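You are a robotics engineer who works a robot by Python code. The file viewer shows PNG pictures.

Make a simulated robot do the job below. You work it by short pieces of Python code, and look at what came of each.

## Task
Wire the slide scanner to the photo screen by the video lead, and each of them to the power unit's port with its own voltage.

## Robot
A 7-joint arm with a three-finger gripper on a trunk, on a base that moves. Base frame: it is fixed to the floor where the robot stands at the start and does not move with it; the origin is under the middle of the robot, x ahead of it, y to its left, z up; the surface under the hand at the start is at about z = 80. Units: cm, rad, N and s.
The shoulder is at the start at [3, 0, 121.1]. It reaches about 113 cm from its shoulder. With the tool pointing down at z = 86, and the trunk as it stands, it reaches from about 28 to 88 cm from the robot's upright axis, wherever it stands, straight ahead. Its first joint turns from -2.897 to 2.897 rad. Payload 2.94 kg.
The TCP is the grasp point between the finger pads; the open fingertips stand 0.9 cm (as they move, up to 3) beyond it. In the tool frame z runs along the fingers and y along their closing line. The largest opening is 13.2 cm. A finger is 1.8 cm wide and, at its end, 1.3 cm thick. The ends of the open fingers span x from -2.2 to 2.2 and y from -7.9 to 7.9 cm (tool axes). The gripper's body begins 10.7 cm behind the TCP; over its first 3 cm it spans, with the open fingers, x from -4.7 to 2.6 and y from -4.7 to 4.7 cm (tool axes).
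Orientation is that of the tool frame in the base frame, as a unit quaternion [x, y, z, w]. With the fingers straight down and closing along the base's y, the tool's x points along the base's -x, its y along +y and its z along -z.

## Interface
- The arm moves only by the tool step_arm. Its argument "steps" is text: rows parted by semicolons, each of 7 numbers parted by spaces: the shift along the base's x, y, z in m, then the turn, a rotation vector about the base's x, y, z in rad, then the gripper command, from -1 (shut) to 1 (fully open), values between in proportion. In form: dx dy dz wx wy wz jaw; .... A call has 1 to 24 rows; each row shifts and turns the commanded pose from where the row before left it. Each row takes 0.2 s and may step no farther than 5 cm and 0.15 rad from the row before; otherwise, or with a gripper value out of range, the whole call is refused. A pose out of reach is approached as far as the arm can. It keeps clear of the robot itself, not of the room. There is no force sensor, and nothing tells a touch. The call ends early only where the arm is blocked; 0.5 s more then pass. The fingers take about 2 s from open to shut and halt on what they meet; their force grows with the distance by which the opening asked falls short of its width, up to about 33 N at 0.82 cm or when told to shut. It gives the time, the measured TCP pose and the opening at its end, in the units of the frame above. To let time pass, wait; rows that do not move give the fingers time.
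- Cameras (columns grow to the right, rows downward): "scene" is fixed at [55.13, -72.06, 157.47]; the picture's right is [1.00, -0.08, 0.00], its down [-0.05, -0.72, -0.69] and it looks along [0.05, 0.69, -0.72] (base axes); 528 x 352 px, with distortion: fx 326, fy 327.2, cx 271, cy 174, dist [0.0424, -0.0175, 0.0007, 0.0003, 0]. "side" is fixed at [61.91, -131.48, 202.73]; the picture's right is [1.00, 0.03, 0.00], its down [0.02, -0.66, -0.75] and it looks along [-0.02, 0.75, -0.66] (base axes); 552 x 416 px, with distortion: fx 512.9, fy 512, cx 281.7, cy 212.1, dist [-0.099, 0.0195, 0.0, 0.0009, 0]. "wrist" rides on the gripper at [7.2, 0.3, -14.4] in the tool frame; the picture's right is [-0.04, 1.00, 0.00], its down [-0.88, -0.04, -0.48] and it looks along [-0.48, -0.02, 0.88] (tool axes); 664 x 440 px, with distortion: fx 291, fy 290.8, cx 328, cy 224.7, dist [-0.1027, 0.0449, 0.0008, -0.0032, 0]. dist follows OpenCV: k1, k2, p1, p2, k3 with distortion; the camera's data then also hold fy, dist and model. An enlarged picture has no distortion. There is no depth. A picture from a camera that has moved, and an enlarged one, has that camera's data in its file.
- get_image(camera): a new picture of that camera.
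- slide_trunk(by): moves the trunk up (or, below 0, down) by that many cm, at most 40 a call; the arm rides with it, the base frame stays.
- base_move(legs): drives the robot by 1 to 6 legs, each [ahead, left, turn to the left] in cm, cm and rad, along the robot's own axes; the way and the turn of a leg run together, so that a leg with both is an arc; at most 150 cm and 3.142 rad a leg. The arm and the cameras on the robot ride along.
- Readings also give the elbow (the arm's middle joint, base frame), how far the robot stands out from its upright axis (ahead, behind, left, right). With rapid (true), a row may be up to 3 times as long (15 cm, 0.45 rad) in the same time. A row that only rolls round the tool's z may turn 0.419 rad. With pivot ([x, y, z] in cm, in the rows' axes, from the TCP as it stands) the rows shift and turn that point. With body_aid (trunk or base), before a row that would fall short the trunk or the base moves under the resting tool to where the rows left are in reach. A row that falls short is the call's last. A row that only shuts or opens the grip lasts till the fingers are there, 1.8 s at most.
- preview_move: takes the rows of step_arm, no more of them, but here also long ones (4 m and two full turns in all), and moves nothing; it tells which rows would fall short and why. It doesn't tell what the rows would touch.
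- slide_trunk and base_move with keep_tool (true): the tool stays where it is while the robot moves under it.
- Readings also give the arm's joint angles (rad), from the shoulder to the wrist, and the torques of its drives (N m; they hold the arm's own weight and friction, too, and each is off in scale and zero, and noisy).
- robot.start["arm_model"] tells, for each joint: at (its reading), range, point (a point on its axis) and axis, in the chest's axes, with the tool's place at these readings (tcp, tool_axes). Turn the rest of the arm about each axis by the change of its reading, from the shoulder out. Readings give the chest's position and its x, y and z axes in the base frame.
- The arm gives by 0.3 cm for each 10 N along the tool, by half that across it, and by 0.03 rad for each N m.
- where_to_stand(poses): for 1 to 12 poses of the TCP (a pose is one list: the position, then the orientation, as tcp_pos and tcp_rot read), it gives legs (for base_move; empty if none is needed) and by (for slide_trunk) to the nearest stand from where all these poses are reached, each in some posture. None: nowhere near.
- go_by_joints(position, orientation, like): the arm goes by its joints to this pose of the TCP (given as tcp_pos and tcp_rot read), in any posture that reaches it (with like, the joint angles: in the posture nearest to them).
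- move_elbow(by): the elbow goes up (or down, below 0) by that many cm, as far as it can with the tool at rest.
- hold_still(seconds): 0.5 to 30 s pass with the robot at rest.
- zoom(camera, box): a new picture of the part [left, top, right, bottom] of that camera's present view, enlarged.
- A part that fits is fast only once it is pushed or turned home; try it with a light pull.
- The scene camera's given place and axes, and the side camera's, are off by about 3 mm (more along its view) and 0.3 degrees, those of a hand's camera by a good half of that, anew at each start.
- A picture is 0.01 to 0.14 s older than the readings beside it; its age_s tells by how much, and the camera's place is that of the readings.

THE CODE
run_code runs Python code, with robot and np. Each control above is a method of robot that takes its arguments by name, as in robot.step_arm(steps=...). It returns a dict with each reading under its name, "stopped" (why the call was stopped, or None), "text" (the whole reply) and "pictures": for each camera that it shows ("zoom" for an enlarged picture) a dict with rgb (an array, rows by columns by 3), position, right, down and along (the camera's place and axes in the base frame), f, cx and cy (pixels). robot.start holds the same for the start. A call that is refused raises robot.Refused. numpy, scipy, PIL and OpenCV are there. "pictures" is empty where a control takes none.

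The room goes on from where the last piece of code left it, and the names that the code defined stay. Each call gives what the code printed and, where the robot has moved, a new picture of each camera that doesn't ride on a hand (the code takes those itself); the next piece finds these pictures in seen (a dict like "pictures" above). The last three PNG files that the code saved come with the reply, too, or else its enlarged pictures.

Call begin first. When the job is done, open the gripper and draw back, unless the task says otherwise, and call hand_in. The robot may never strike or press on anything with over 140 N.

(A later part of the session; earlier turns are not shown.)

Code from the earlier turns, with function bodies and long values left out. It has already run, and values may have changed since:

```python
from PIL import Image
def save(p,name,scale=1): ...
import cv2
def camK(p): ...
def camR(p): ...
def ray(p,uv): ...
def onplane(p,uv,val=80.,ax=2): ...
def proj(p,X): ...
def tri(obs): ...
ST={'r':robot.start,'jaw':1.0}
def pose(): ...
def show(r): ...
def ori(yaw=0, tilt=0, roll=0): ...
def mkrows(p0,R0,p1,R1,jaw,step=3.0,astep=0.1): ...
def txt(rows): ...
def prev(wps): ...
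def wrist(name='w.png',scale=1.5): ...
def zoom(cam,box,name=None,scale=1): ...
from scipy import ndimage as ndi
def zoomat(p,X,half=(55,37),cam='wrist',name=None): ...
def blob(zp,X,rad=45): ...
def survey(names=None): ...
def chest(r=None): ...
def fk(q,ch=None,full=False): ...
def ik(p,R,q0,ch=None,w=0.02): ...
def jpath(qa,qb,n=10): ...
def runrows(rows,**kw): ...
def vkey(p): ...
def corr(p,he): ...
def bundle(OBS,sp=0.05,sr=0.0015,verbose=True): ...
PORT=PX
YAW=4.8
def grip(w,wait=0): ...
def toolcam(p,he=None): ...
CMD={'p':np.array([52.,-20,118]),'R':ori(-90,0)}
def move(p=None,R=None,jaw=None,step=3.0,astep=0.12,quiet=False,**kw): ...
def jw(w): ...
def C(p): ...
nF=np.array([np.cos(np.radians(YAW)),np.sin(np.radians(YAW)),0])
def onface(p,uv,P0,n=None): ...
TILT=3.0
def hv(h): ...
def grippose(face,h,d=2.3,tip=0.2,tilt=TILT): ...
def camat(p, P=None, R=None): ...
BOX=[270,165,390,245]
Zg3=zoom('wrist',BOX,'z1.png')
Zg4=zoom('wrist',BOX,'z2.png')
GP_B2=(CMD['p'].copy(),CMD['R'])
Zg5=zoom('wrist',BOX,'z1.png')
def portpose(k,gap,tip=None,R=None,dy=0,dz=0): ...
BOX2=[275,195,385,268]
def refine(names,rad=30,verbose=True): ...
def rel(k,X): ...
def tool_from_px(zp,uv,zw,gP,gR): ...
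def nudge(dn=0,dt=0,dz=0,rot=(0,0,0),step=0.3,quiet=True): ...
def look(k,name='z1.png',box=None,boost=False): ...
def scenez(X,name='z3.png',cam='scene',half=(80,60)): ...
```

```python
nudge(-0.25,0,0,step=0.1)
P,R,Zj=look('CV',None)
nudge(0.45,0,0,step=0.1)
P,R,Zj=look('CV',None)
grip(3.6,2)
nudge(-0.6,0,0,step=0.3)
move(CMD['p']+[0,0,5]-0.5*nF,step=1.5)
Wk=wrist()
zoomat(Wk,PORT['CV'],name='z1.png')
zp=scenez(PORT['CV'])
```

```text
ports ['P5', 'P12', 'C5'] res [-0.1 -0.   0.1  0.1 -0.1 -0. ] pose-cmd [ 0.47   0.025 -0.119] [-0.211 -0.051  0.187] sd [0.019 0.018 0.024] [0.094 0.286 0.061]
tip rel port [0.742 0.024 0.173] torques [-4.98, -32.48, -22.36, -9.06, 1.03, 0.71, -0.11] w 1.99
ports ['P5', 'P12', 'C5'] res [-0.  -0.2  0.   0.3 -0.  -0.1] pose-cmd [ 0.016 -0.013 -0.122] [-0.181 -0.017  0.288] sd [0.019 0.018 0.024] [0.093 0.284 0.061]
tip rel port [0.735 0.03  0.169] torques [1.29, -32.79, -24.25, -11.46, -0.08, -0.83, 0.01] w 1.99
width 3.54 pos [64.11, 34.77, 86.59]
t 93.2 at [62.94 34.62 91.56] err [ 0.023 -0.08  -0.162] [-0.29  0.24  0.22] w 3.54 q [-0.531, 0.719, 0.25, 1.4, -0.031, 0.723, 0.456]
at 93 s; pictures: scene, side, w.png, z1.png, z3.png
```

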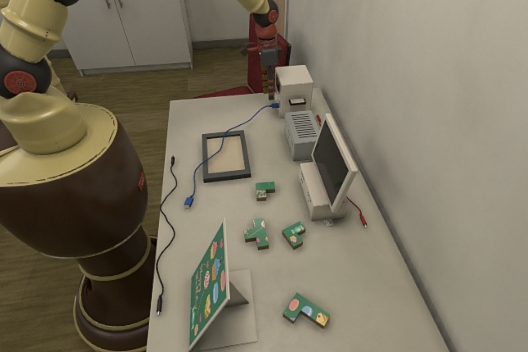

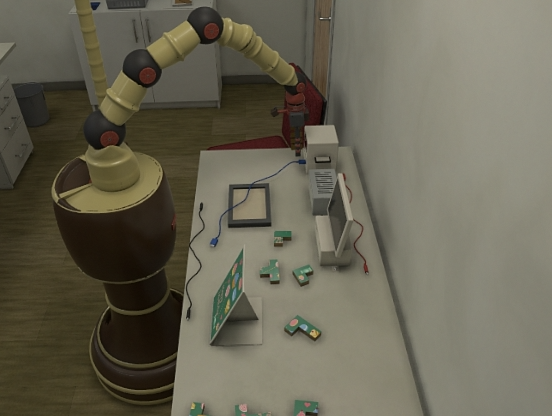

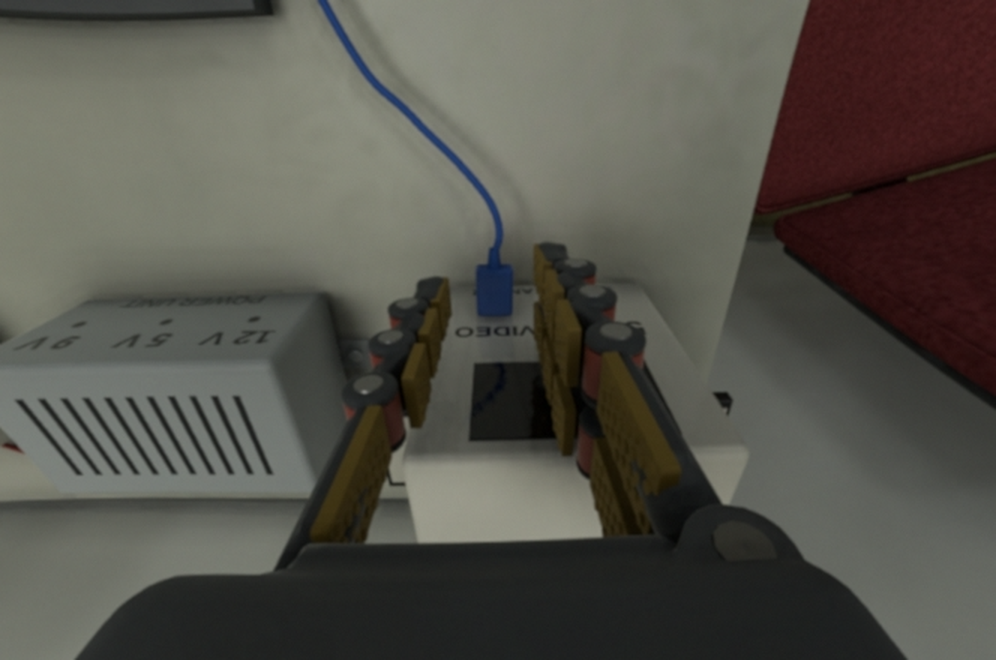

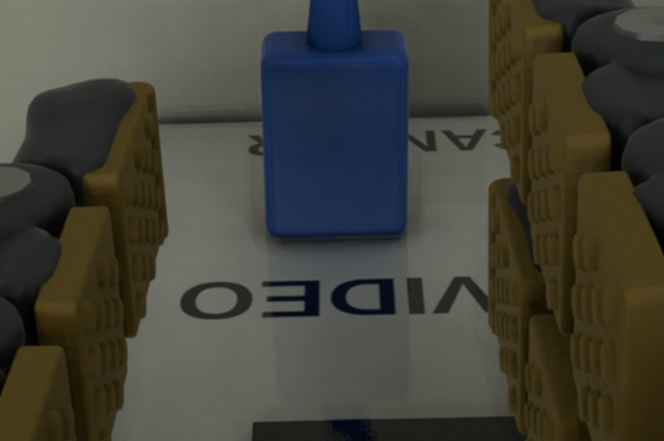

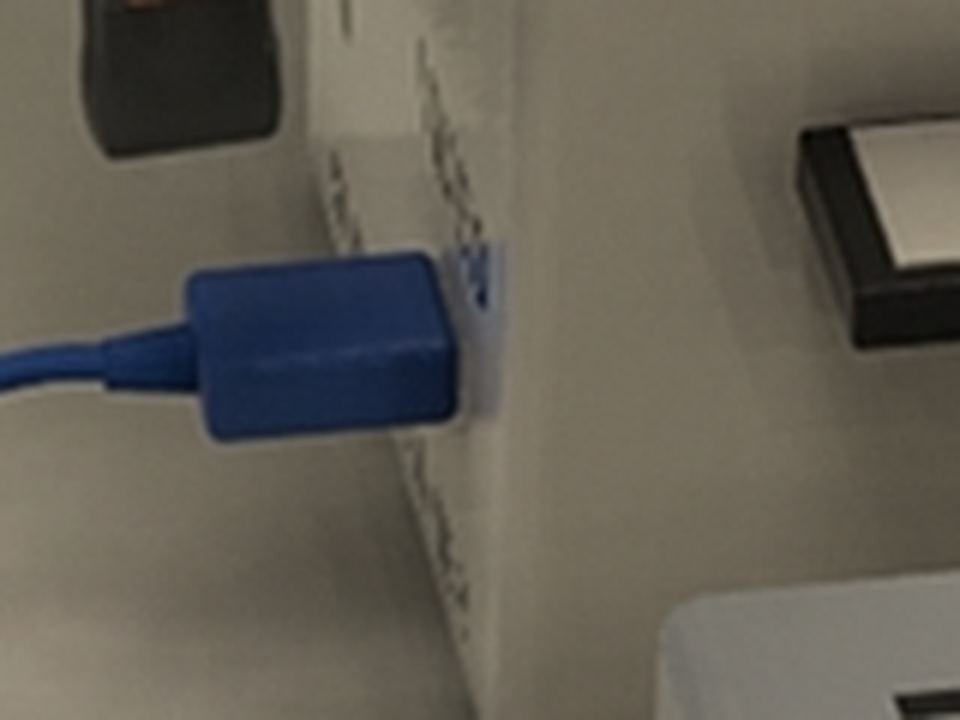

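```python
pin=CMD['p']-[0,0,5]+0.5*nF+0.6*nF   # commanded pose at release
move(pin-0.55*nF+[0,0,1.5],step=1.5,quiet=True); move(pin-0.55*nF,step=0.5,quiet=True)
grip(0,2)
P,R,Zj=look('CV','z1.png')
nudge(0.75,0,0,step=0.1)
P,R,Zj=look('CV','z2.png')
zp=scenez(PORT['CV'])
```

```text
width 2.02 pos [63.48, 34.7, 86.51]
ports ['P5', 'P12', 'C5'] res [-0.  -0.   0.1  0.1 -0.  -0.1] pose-cmd [ 0.058 -0.049 -0.144] [-0.265 -0.022  0.296] sd [0.019 0.019 0.025] [0.094 0.284 0.064]
tip rel port [ 0.224 -0.012  0.147] torques [0.29, -32.16, -23.15, -10.04, -0.05, -0.06, 0.05] w 2.02
ports ['P5', 'P12', 'C5'] res [-0.  -0.1  0.   0.2  0.  -0.1] pose-cmd [-0.651 -0.061 -0.167] [-0.273  0.028  0.216] sd [0.019 0.019 0.025] [0.094 0.285 0.064]
tip rel port [0.265 0.031 0.12 ] torques [5.77, -33.88, -28.56, -17.76, -1.3, -5.46, 0.08] w 2.02
at 99 s; pictures: scene, side, z1.png, z2.png, z3.png
```

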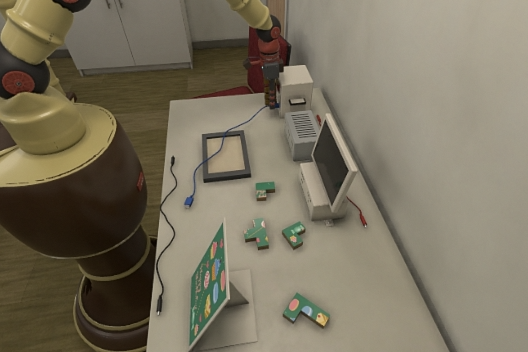

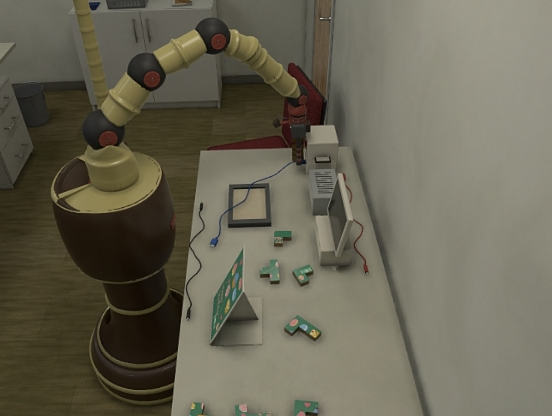

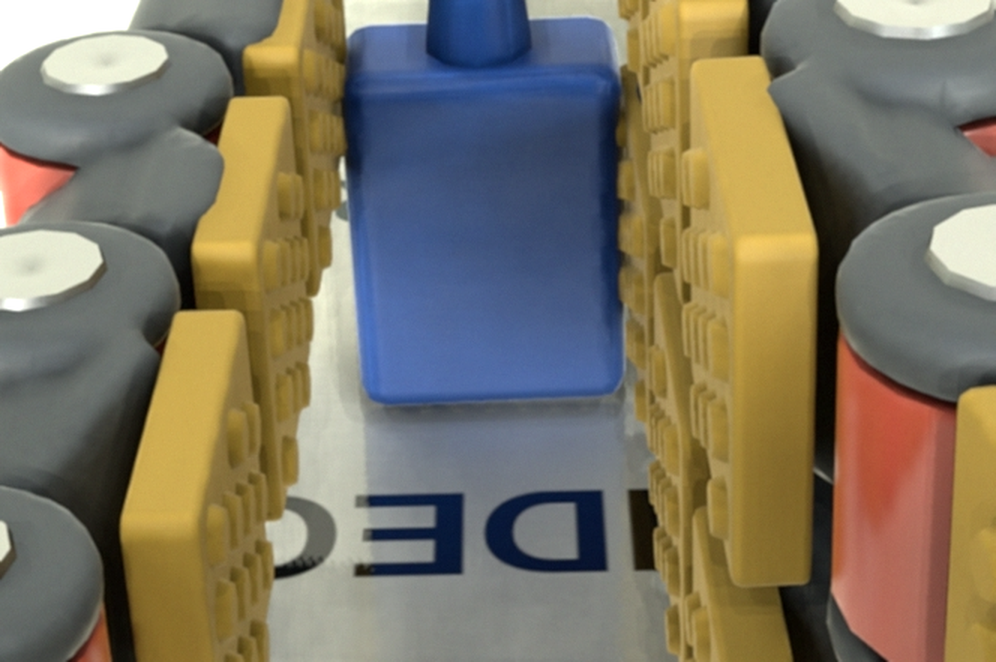

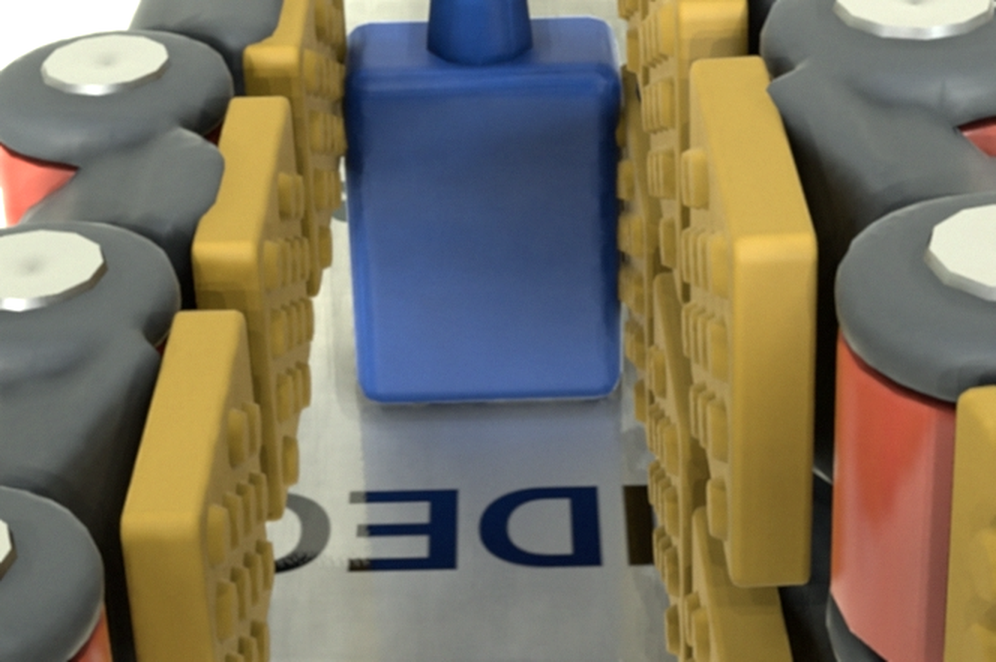

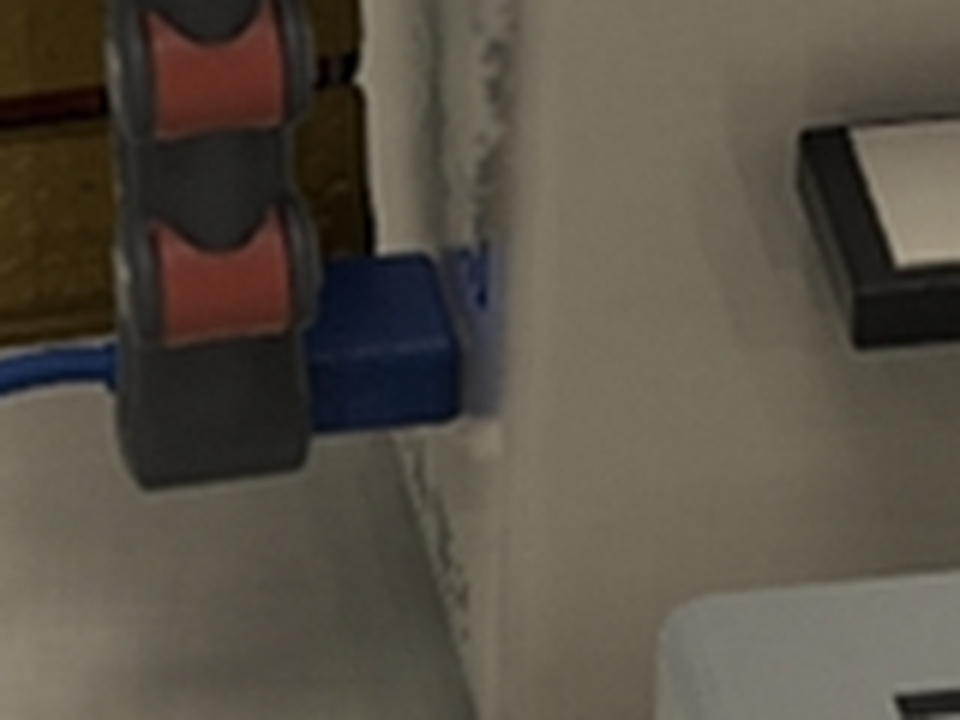

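```python
nudge(-0.55,0,0,step=0.15)
grip(3.6,2)
move(CMD['p']+[0,0,5]-0.5*nF,step=1.5,quiet=True)
move([56,28,100],ori(0,TILT),jaw=jw(4.5),quiet=True)
Sc=robot.get_image(camera='scene')['pictures']['scene']
print(onplane(Sc,(188,203),80.6))
move([42,0,98],ori(-70,TILT))
move([36,-6,90],ori(-100,TILT))
W=wrist(); Z=zoomat(W,onplane(Sc,(188,203),80.6),name='z1.png')
```

```text
width 3.57 pos [63.87, 34.65, 86.52]
[34.89  -8.493 80.6  ]
t 107.7 at [41.93 -0.2  97.96] err [-0.07 -0.2  -0.04] [-0.2  -0.08  0.2 ] w 4.46 q [-0.03, 0.037, 0.473, 2.152, -0.117, 0.461, 1.353]
t 109.2 at [36.25 -5.89 89.7 ] err [ 0.25  0.11 -0.3 ] [-0.15  0.32 -0.07] w 4.46 q [0.136, 0.073, 0.637, 2.185, -0.208, 0.257, 1.812]
at 109 s; pictures: scene, side, w.png, z1.png
```

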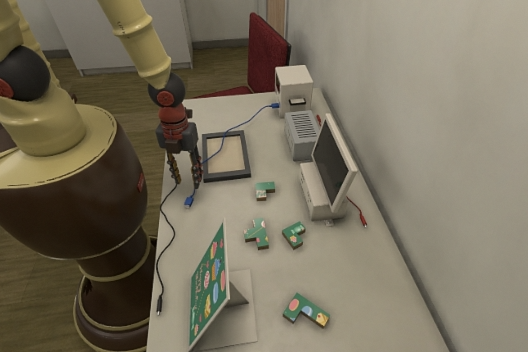

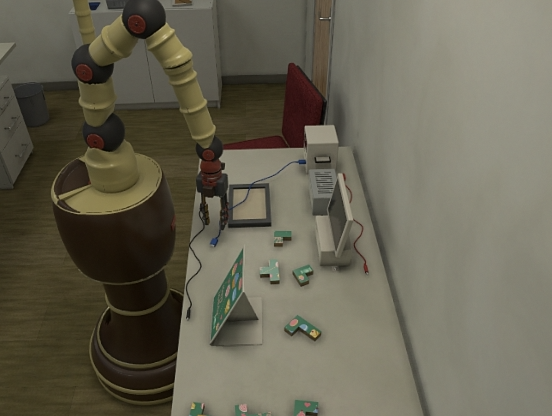

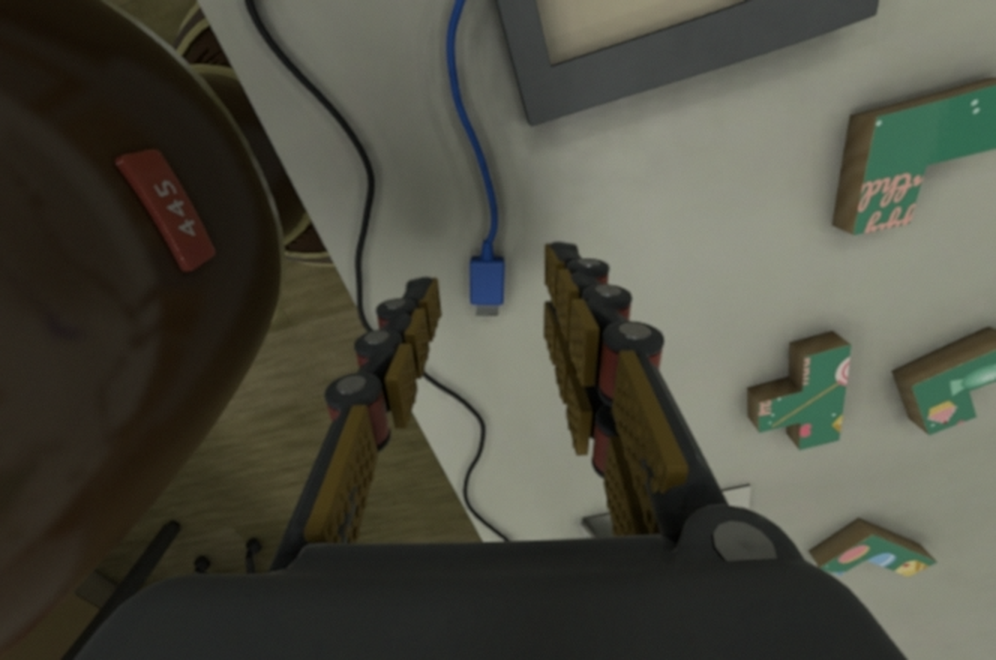

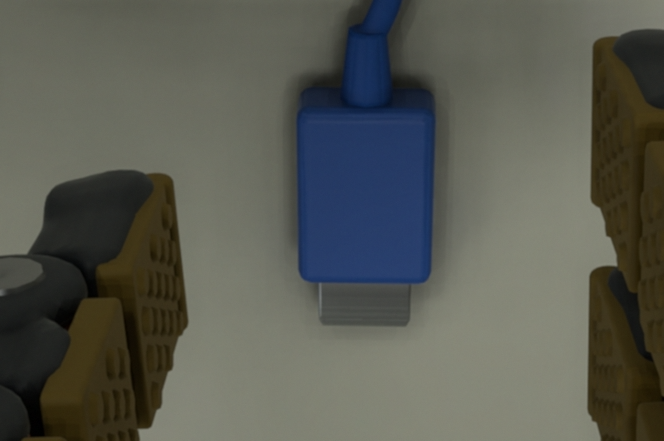

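```python
def midcam(zp):
    a=C(zp); b=camat(zp); q=dict(b); q['position']=(np.array(a['position'])+b['position'])/2; return q
def hdmi_pose(zp,corners,cam=None):
    cam=cam or camat(zp)
    a=np.array([onplane(cam,uv,81.03) for uv in corners]) # rear-left, rear-right, front-right, front-left
    f=(a[2]+a[3])/2; b=(a[0]+a[1])/2; d=f-b; h=np.degrees(np.arctan2(d[1],d[0]))
    print('face',f,'len',np.linalg.norm(d),'w',np.linalg.norm(a[0]-a[1]),np.linalg.norm(a[2]-a[3]),'heading',h); return f,h
f,h=hdmi_pose(Z,[(297,112),(436,113),(431,282),(299,281)])
hdmi_pose(Z,[(297,112),(436,113),(431,282),(299,281)],C(Z))
gp,gR=grippose(f+0.04*hv(h),h,d=2.35)
prev([(gp,gR)])
move(gp+[0,0,1.5],gR,step=1.5)
Z=zoom('wrist',BOX,'z1.png')
```

```text
face [34.813 -9.548 81.03 ] len 2.699397798416542 w 1.9785705054362148 1.9875513074396534 heading -103.32817589288406
face [35.182 -9.204 81.03 ] len 2.662982122832252 w 1.9523266320149801 1.9611055162311901 heading -103.32576502859372
every row is in reach
t 111.2 at [35.67 -7.12 84.42] err [ 0.289  0.032 -0.226] [ 0.03  0.38 -0.01] w 4.46 q [0.176, 0.133, 0.782, 2.084, -0.34, 0.159, 1.963]
at 111 s; pictures: scene, side, z1.png
```

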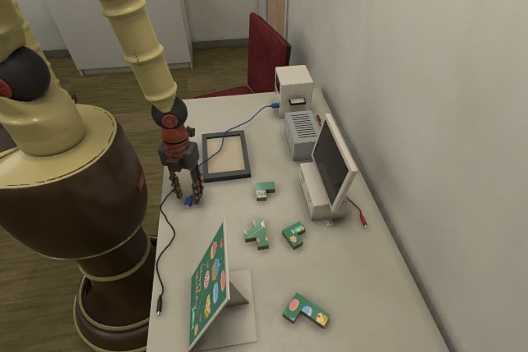

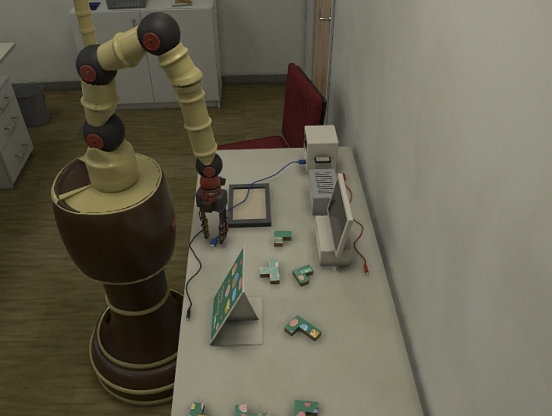

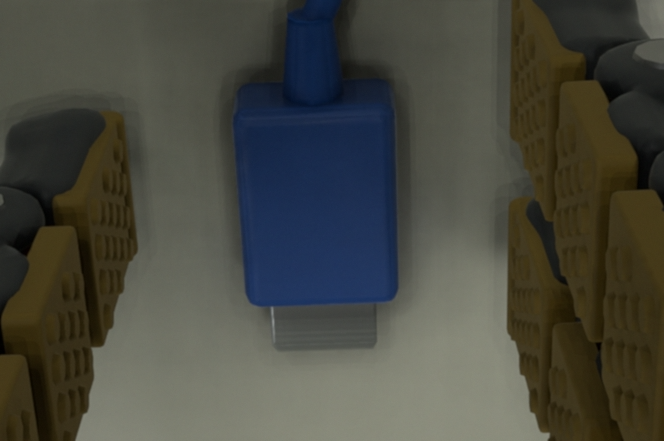

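```python
move(gp+[0,0,0.25],gR,step=0.7)
grip(2.6,1)
Z=zoom('wrist',BOX,'z1.png')
grip(0,2)
Zg6=zoom('wrist',BOX,'z2.png'); GP_B1=(pose(),CMD['p'].copy(),CMD['R'])
```

```text
t 112.1 at [35.59 -7.13 83.42] err [0.209 0.022 0.024] [ 0.03  0.38 -0.01] w 4.46 q [0.176, 0.136, 0.824, 2.051, -0.374, 0.145, 1.997]
width 2.58 pos [35.58, -7.09, 83.4]
width 2.02 pos [35.62, -6.95, 83.42]
at 115 s; pictures: scene, side, z1.png, z2.png
```

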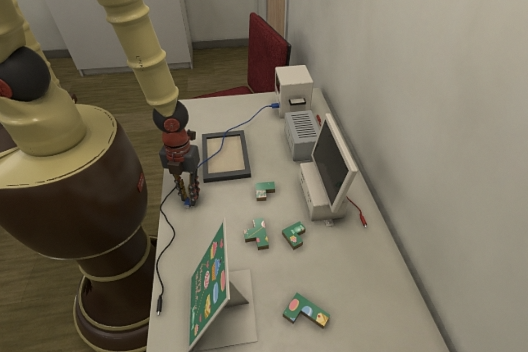

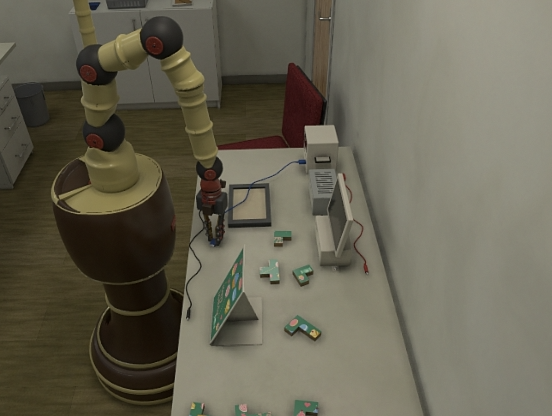

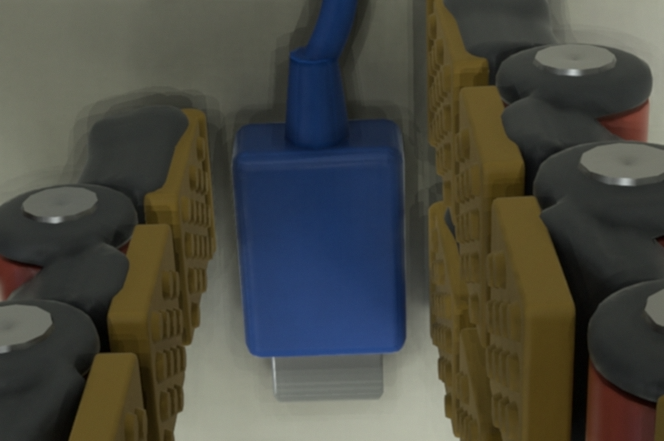

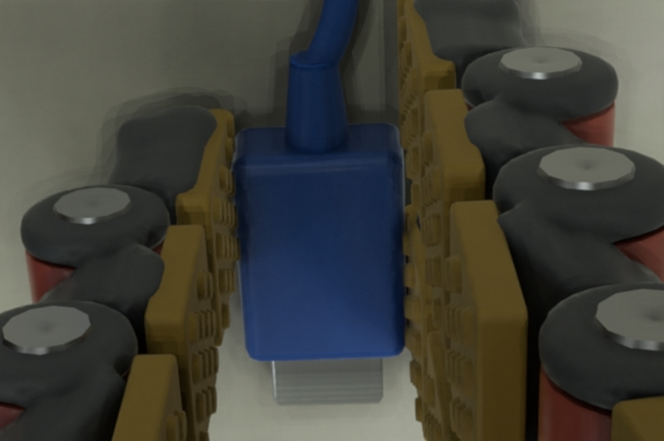

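```python
print(ST['r']['joint torques'])
def bluemask(zp):
    g=zp['rgb'].astype(float); b=(g[...,2]-g[...,0])/(g.sum(2)+30); return ndi.gaussian_filter(b,0.7)
def outline(zp,th=0.13):
    b=bluemask(zp); up=4; B=cv2.resize(b,None,fx=up,fy=up,interpolation=cv2.INTER_CUBIC)
    m=(B>th).astype(np.uint8); m=cv2.morphologyEx(m,cv2.MORPH_OPEN,np.ones((5,5)))
    lab,n=ndi.label(m); i=np.argmax(np.bincount(lab.ravel())[1:])+1; m=lab==i
    rows=np.where(m.sum(1)>110*up)[0]; y0,y1=rows[0],rows[-1]
    ys=np.arange(y0+50*up,y1-20*up); L=np.array([np.where(m[y])[0][0] for y in ys]); Rr=np.array([np.where(m[y])[0][-1] for y in ys])
    pl=np.polyfit(ys,L,1); pr=np.polyfit(ys,Rr,1)
    xs=np.arange(int(L[-1])+20*up,int(Rr[-1])-20*up); Bt=np.array([np.where(m[:,x])[0][-1] for x in xs]); pb=np.polyfit(xs,Bt,1)
    yb=np.polyval(pb,xs.mean())
    print('top %.1f bottom %.1f len %.1f'%(y0/up,yb/up,(yb-y0)/up),'width mid %.2f'%((Rr-L).mean()/up),'centre at front %.1f'%((np.polyval(pl,yb)+np.polyval(pr,yb))/2/up),'axis slope %.2f'%np.degrees((pl[0]+pr[0])/2),'front slope %.2f'%np.degrees(pb[0]))
for zp in (Zg3,Zg4,Zg5,Z,Zg6): outline(zp)
move(CMD['p']+[0,0,3],step=1)
print(ST['r']['joint torques'])
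Zg7=zoom('wrist',BOX,'z2.png'); outline(Zg7)
```

```text
[0.4, -15.78, -15.79, -3.7, -0.09, 0.09, 0.09]
top 142.8 bottom 373.4 len 230.6 width mid 164.43 centre at front 327.0 axis slope 2.35 front slope -2.18
top 142.5 bottom 373.4 len 230.9 width mid 163.30 centre at front 326.1 axis slope 1.95 front slope -2.08
top 142.5 bottom 373.3 len 230.8 width mid 162.84 centre at front 325.7 axis slope 1.70 front slope -1.99
top 123.5 bottom 355.1 len 231.6 width mid 162.57 centre at front 326.7 axis slope 2.96 front slope -1.90
top 127.8 bottom 359.1 len 231.3 width mid 161.40 centre at front 325.3 axis slope 2.25 front slope -1.86
t 115.7 at [35.74 -7.12 86.3 ] err [ 0.359  0.032 -0.096] [ 0.03  0.38 -0.01] w 2.02 q [0.176, 0.112, 0.731, 2.121, -0.286, 0.192, 1.908]
[0.76, -14.93, -15.9, -4.06, -0.05, 0.13, 0.06]
top 128.0 bottom 359.2 len 231.2 width mid 161.13 centre at front 324.7 axis slope 2.01 front slope -1.67
at 116 s; pictures: scene, side, z2.png
```

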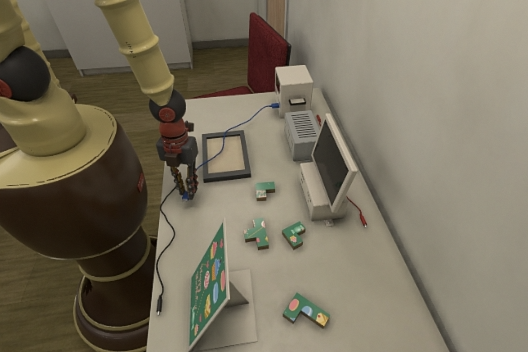

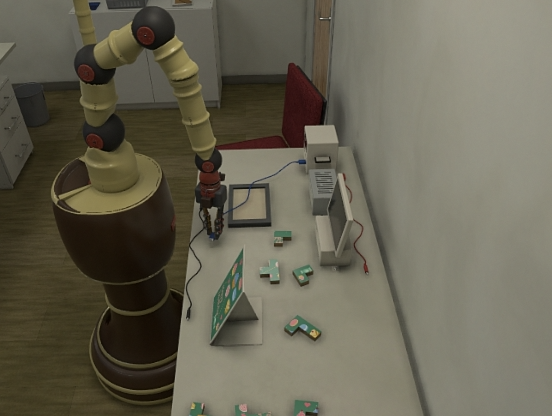

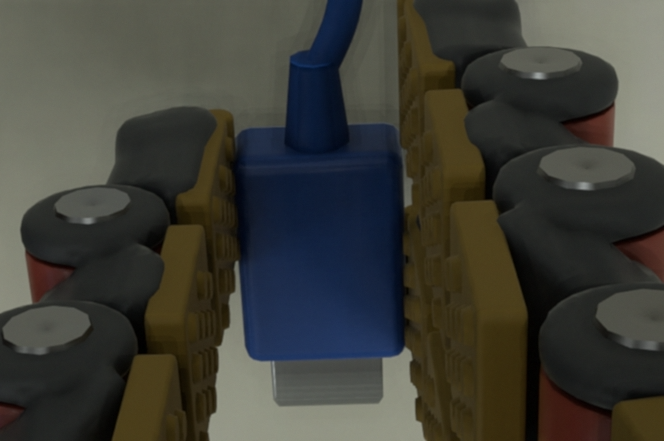

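```python
gP=np.array([35.6,-7.06,83.41]); gRR=GP_B1[2]
e=tool_from_px(Zg7,(328.5,404),80.55+0.16,gP,gRR); TIP=e+gRR.inv().apply([0,0,-0.16]); print('TIP',TIP)
e0=tool_from_px(Zg5,(329.5,418),80.55+0.16,np.array([32.35,42.66,83.13]),GP_B2[1]); print('first',e0+gRR.inv().apply([0,0,-0.16]))
move([38,-7,93],ori(-90,TILT),step=2)
move([48,-8,95],ori(-35,TILT),step=2)
move([60,-6.4,93],ori(YAW,TILT),step=2)
W=wrist()
```

```text
TIP [-3.093 -0.12   3.026]
first [-3.131 -0.11   2.748]
t 116.9 at [38.27 -7.2  92.74] err [ 0.27 -0.2  -0.26] [ 0.16 -0.08  0.16] w 2.02 q [0.169, 0.056, 0.564, 2.18, -0.143, 0.335, 1.536]
t 119.0 at [48.14 -7.85 94.89] err [ 0.14  0.15 -0.11] [-0.2   0.18  0.19] w 2.02 q [0.161, 0.188, 0.459, 2.004, -0.058, 0.442, 0.499]
t 120.9 at [60.42 -6.47 92.8 ] err [ 0.42 -0.07 -0.2 ] [-0.22 -0.33 -0.22] w 2.02 q [0.117, 0.431, 0.4, 1.705, 0.017, 0.543, -0.213]
at 121 s; pictures: scene, side, w.png
```

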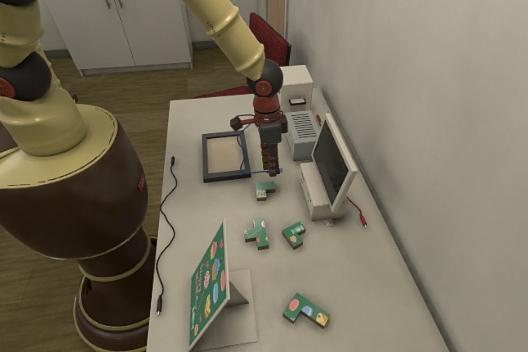

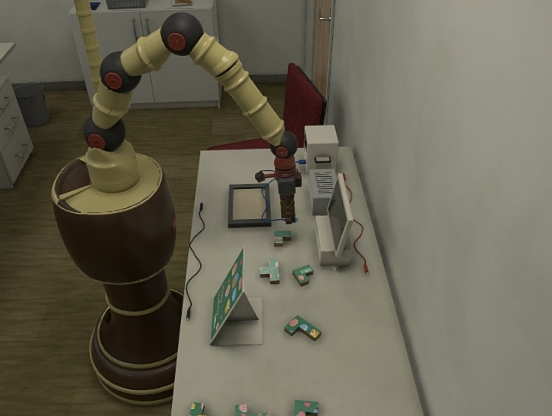

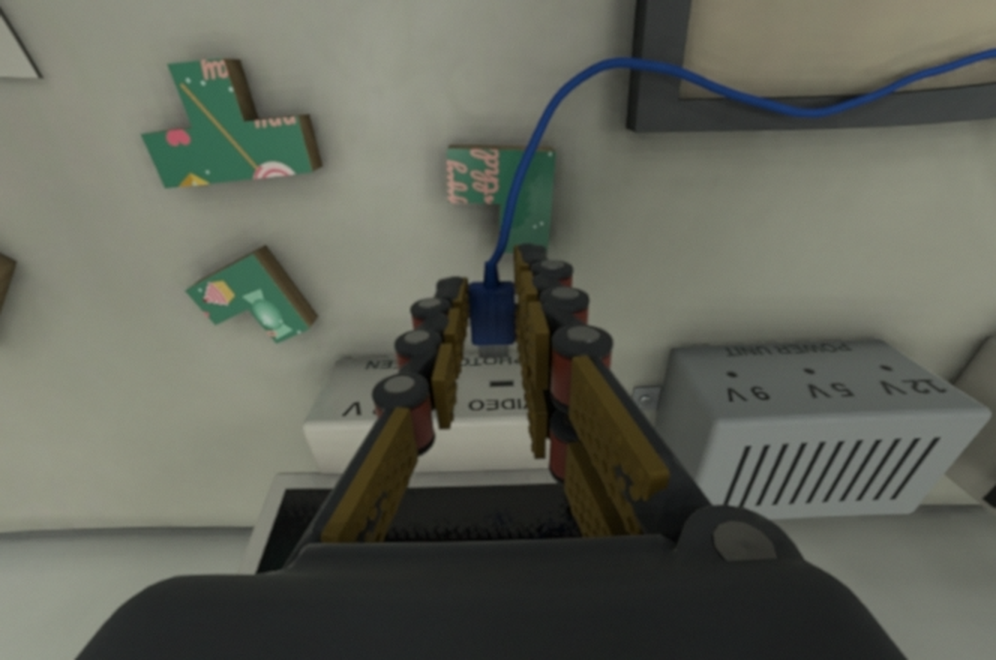

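```python
Rin=ori(YAW+0.6,TILT)
p,R=portpose('SV',2.5,R=Rin,dz=0.3); move(p+[0,0,3],R,step=1.5,quiet=True); move(p,R,step=1,quiet=True)
p,R=portpose('SV',1.4,R=Rin,dz=0.3); move(p,R,step=0.5)
P,R,Zj=look('SV')
outline(zoom('wrist',BOX)); print((R*ori(YAW,TILT).inv()).as_rotvec(degrees=True))
```

```text
t 124.5 at [65.65 -5.82 86.94] err [ 0.322  0.003 -0.01 ] [-0.26  0.12  0.1 ] w 2.02 q [0.098, 0.616, 0.393, 1.532, 0.014, 0.546, -0.208]
ports ['S12', 'SV', 'P9', 'P5'] res [ 0.   0.1  0.  -0.1 -0.1  0.2  0.1 -0.2] pose-cmd [ 0.318 -0.01  -0.051] [-0.108 -0.023  0.265] sd [0.019 0.012 0.026] [0.061 0.282 0.045]
tip rel port [-1.083 -0.027  0.25 ] torques [0.04, -28.21, -21.72, -8.9, -0.11, -0.11, 0.09] w 2.02
top 127.8 bottom 358.0 len 230.3 width mid 159.69 centre at front 323.5 axis slope 1.23 front slope -1.78
[-0.108 -0.023  0.865]
at 125 s; pictures: scene, side, z1.png
```

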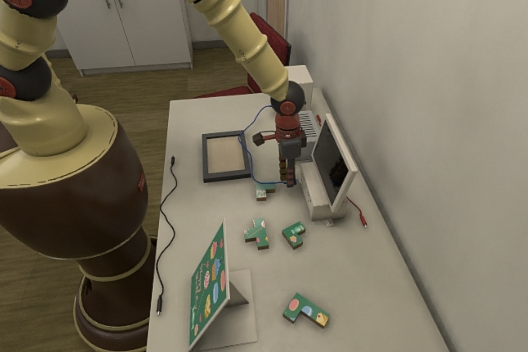

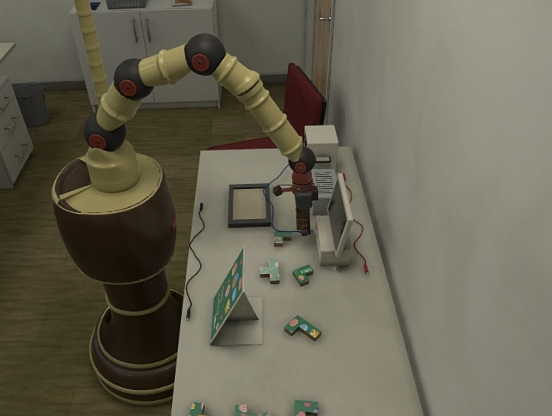

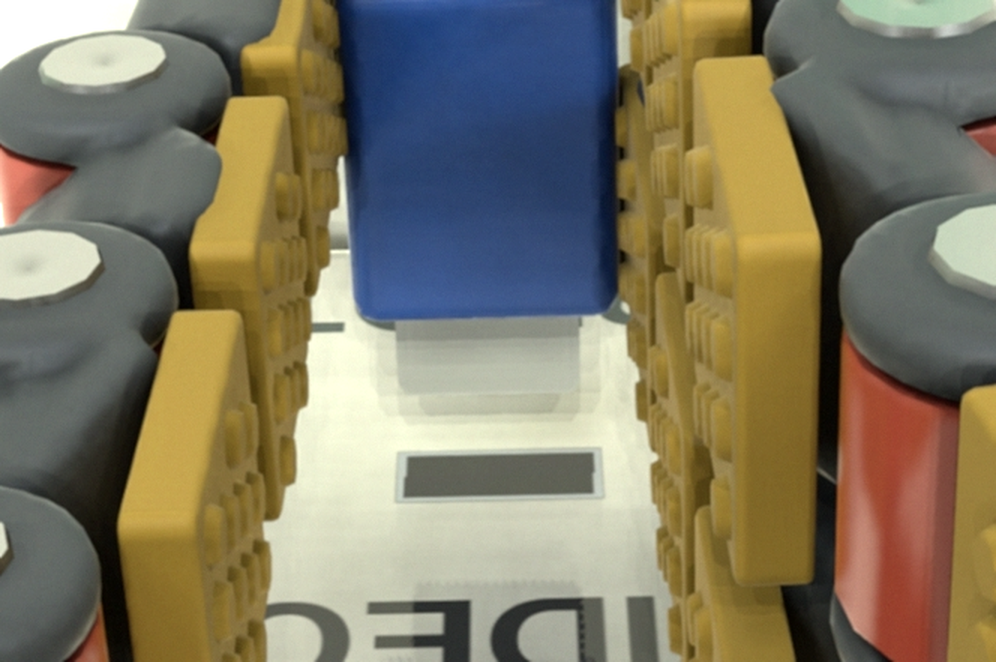

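```python
e=tool_from_px(Zj,(325.7,262.3),80.55+0.16,gP,gRR); TIP=e+gRR.inv().apply([0,0,-0.16]); print('TIP',TIP)
rr=rel('SV',P+R.apply(TIP)); print(rr)
nudge(-0.45-rr[0],0.015-rr[1],0.17-rr[2],(0.0,0,0.3),step=0.2)
P,R,Zj=look('SV','z1.png'); rr=rel('SV',P+R.apply(TIP))
nudge(-0.1-rr[0],0.015-rr[1],0.17-rr[2],step=0.08)
P,R,Zj=look('SV','z2.png')
```

```text
TIP [-3.102 -0.155  3.026]
[-1.074 -0.061  0.25 ]
ports ['S12', 'SV', 'P9', 'P5'] res [-0.1 -0.6  0.2  0.9 -0.3 -0.   0.1 -0.2] pose-cmd [ 0.247 -0.098 -0.122] [-0.139 -0.018 -0.052] sd [0.019 0.011 0.024] [0.06  0.283 0.043]
tip rel port [-0.529 -0.087  0.099] torques [-0.18, -28.26, -21.76, -9.42, 0.01, -0.17, 0.1] w 2.02
ports ['S12', 'P9', 'P5'] res [ 0.  -0.  -0.1  0.2  0.  -0.1] pose-cmd [ 0.244 -0.062 -0.17 ] [-0.089 -0.012 -0.031] sd [0.02  0.02  0.024] [0.084 0.283 0.058]
tip rel port [-0.1    0.055  0.122] torques [-0.16, -28.98, -22.42, -9.23, -0.04, -0.22, 0.02] w 2.02
at 127 s; pictures: scene, side, z1.png, z2.png
```

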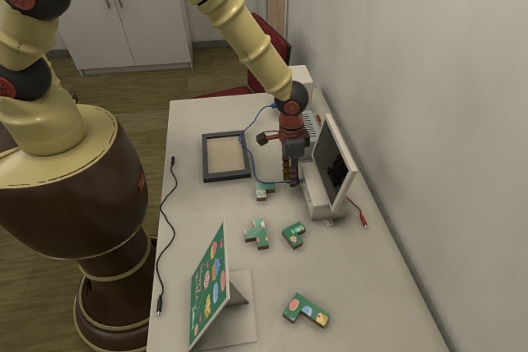

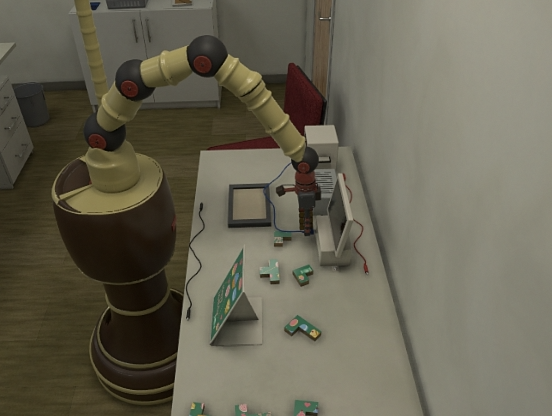

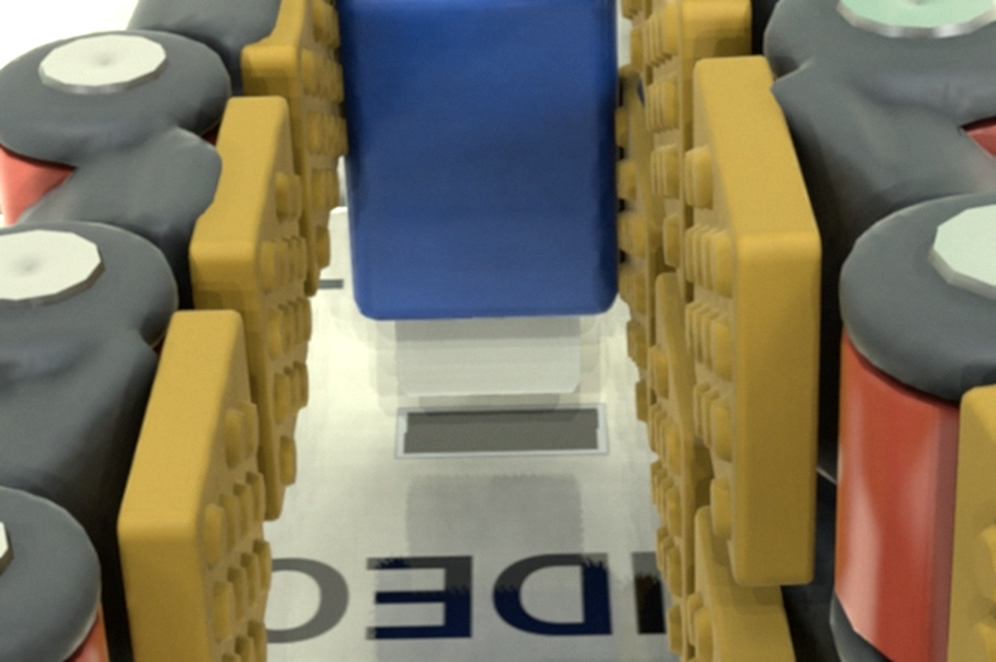

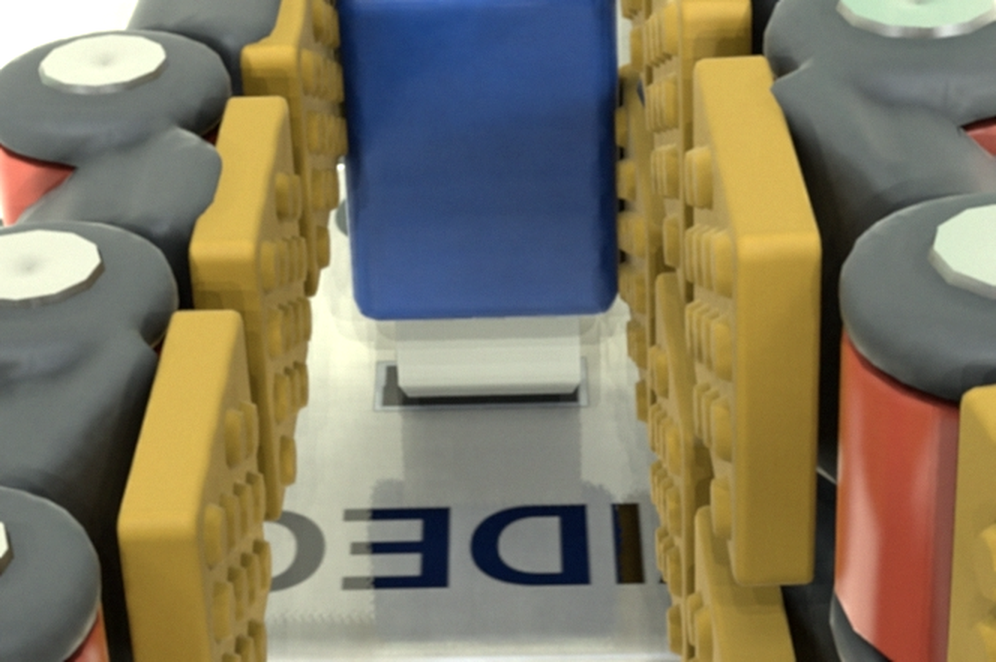

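```python
nudge(0.05,-0.05,0,step=0.08)
nudge(0.35,0,0,step=0.08)
P,R,Zj=look('SV','z1.png')
nudge(0.35,0,0,step=0.08)
P,R,Zj=look('SV','z2.png')
```

```text
ports ['S12', 'P9', 'P5'] res [ 0.  -0.  -0.1  0.1  0.  -0.1] pose-cmd [-0.026 -0.075 -0.211] [-0.062  0.019 -0.021] sd [0.02  0.019 0.023] [0.084 0.283 0.057]
tip rel port [0.029 0.017 0.079] torques [-0.51, -30.25, -23.85, -10.64, 0.04, -0.64, 0.0] w 2.02
ports ['S12', 'SV', 'P9', 'P5'] res [  0.4   1.3  -0.9 -11.8   1.2   0.4  -0.6   0.1] pose-cmd [-0.104 -0.118 -0.249] [ 0.017  0.027 -0.085] sd [0.02  0.013 0.022] [0.07  0.284 0.05 ]
tip rel port [ 0.297 -0.019  0.041] torques [-2.37, -32.37, -25.7, -13.38, 0.48, -2.38, 0.02] w 2.02
at 131 s; pictures: scene, side, z1.png, z2.png
```

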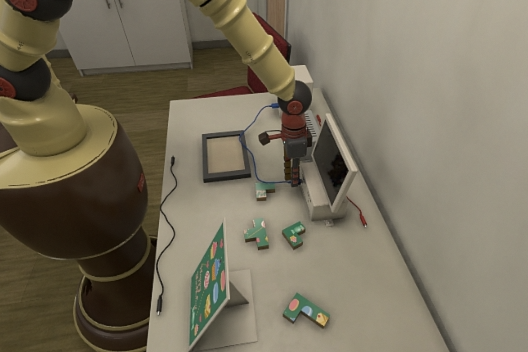

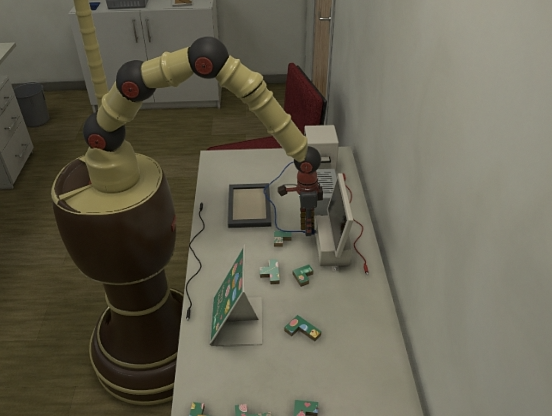

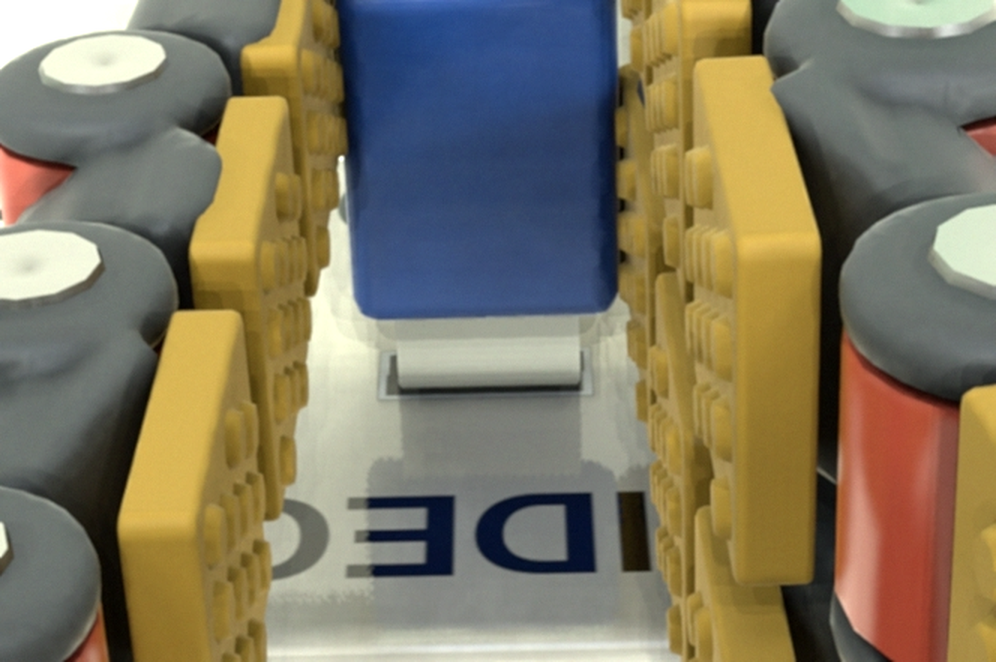

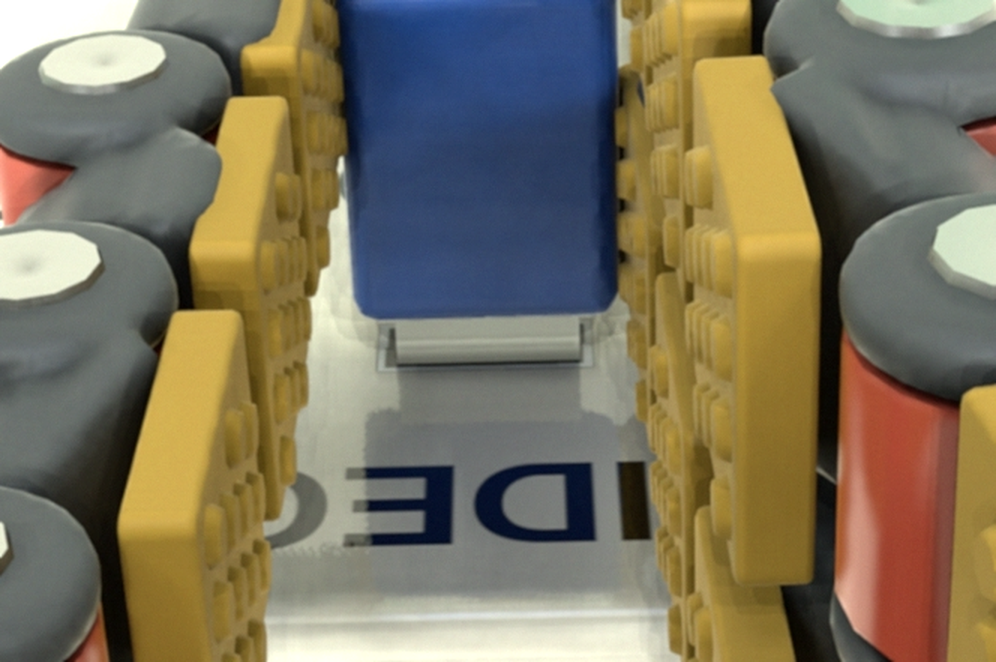

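```python
def look(k,name='z1.png',box=None,excl=True):
    names=[n for n in PORT if n not in USED and not (excl and n==k)]
    P,R=refine(names); print('   tip rel port',rel(k,P+R.apply(TIP)),'q6 torque',ST['r']['joint torques'][5],'w',ST['r']['gripper_width'])
    zp=zoom('wrist',box or BOX2)
    g=zp['rgb'].astype(float); g=np.clip(g/np.percentile(g,99),0,1)*255
    if name: Image.fromarray(g.astype(np.uint8)).resize((996,662),Image.LANCZOS).save(name)
    return P,R,zp
USED={'CV'}
nudge(0.5,0,0.02,step=0.08)
P,R,Zj=look('SV',None)
nudge(0.25,0,0,step=0.08)
P,R,Zj=look('SV',None)
nudge(0.25,0,0,step=0.08)
P,R,Zj=look('SV','z2.png')
zp=scenez(PORT['SV'])
```

```text
ports ['S12', 'P9', 'P5'] res [-0.  -0.   0.2  0.  -0.1 -0. ] pose-cmd [-0.197 -0.076 -0.24 ] [-0.231  0.011 -0.227] sd [0.019 0.018 0.021] [0.084 0.284 0.053]
   tip rel port [0.708 0.01  0.071] q6 torque -2.88 w 2.02
ports ['S12', 'P9', 'P5'] res [-0.  -0.1  0.1  0.1 -0.1 -0.1] pose-cmd [-0.319 -0.078 -0.238] [-0.259  0.021 -0.262] sd [0.019 0.018 0.021] [0.084 0.284 0.053]
   tip rel port [0.835 0.015 0.071] q6 torque -3.62 w 2.02
ports ['S12', 'P9', 'P5'] res [-0.  -0.1  0.2  0.1 -0.1 -0.1] pose-cmd [-0.565 -0.096 -0.237] [-0.271  0.039 -0.264] sd [0.019 0.018 0.021] [0.084 0.285 0.053]
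   tip rel port [0.838 0.017 0.072] q6 torque -5.79 w 2.02
at 135 s; pictures: scene, side, z2.png, z3.png
```

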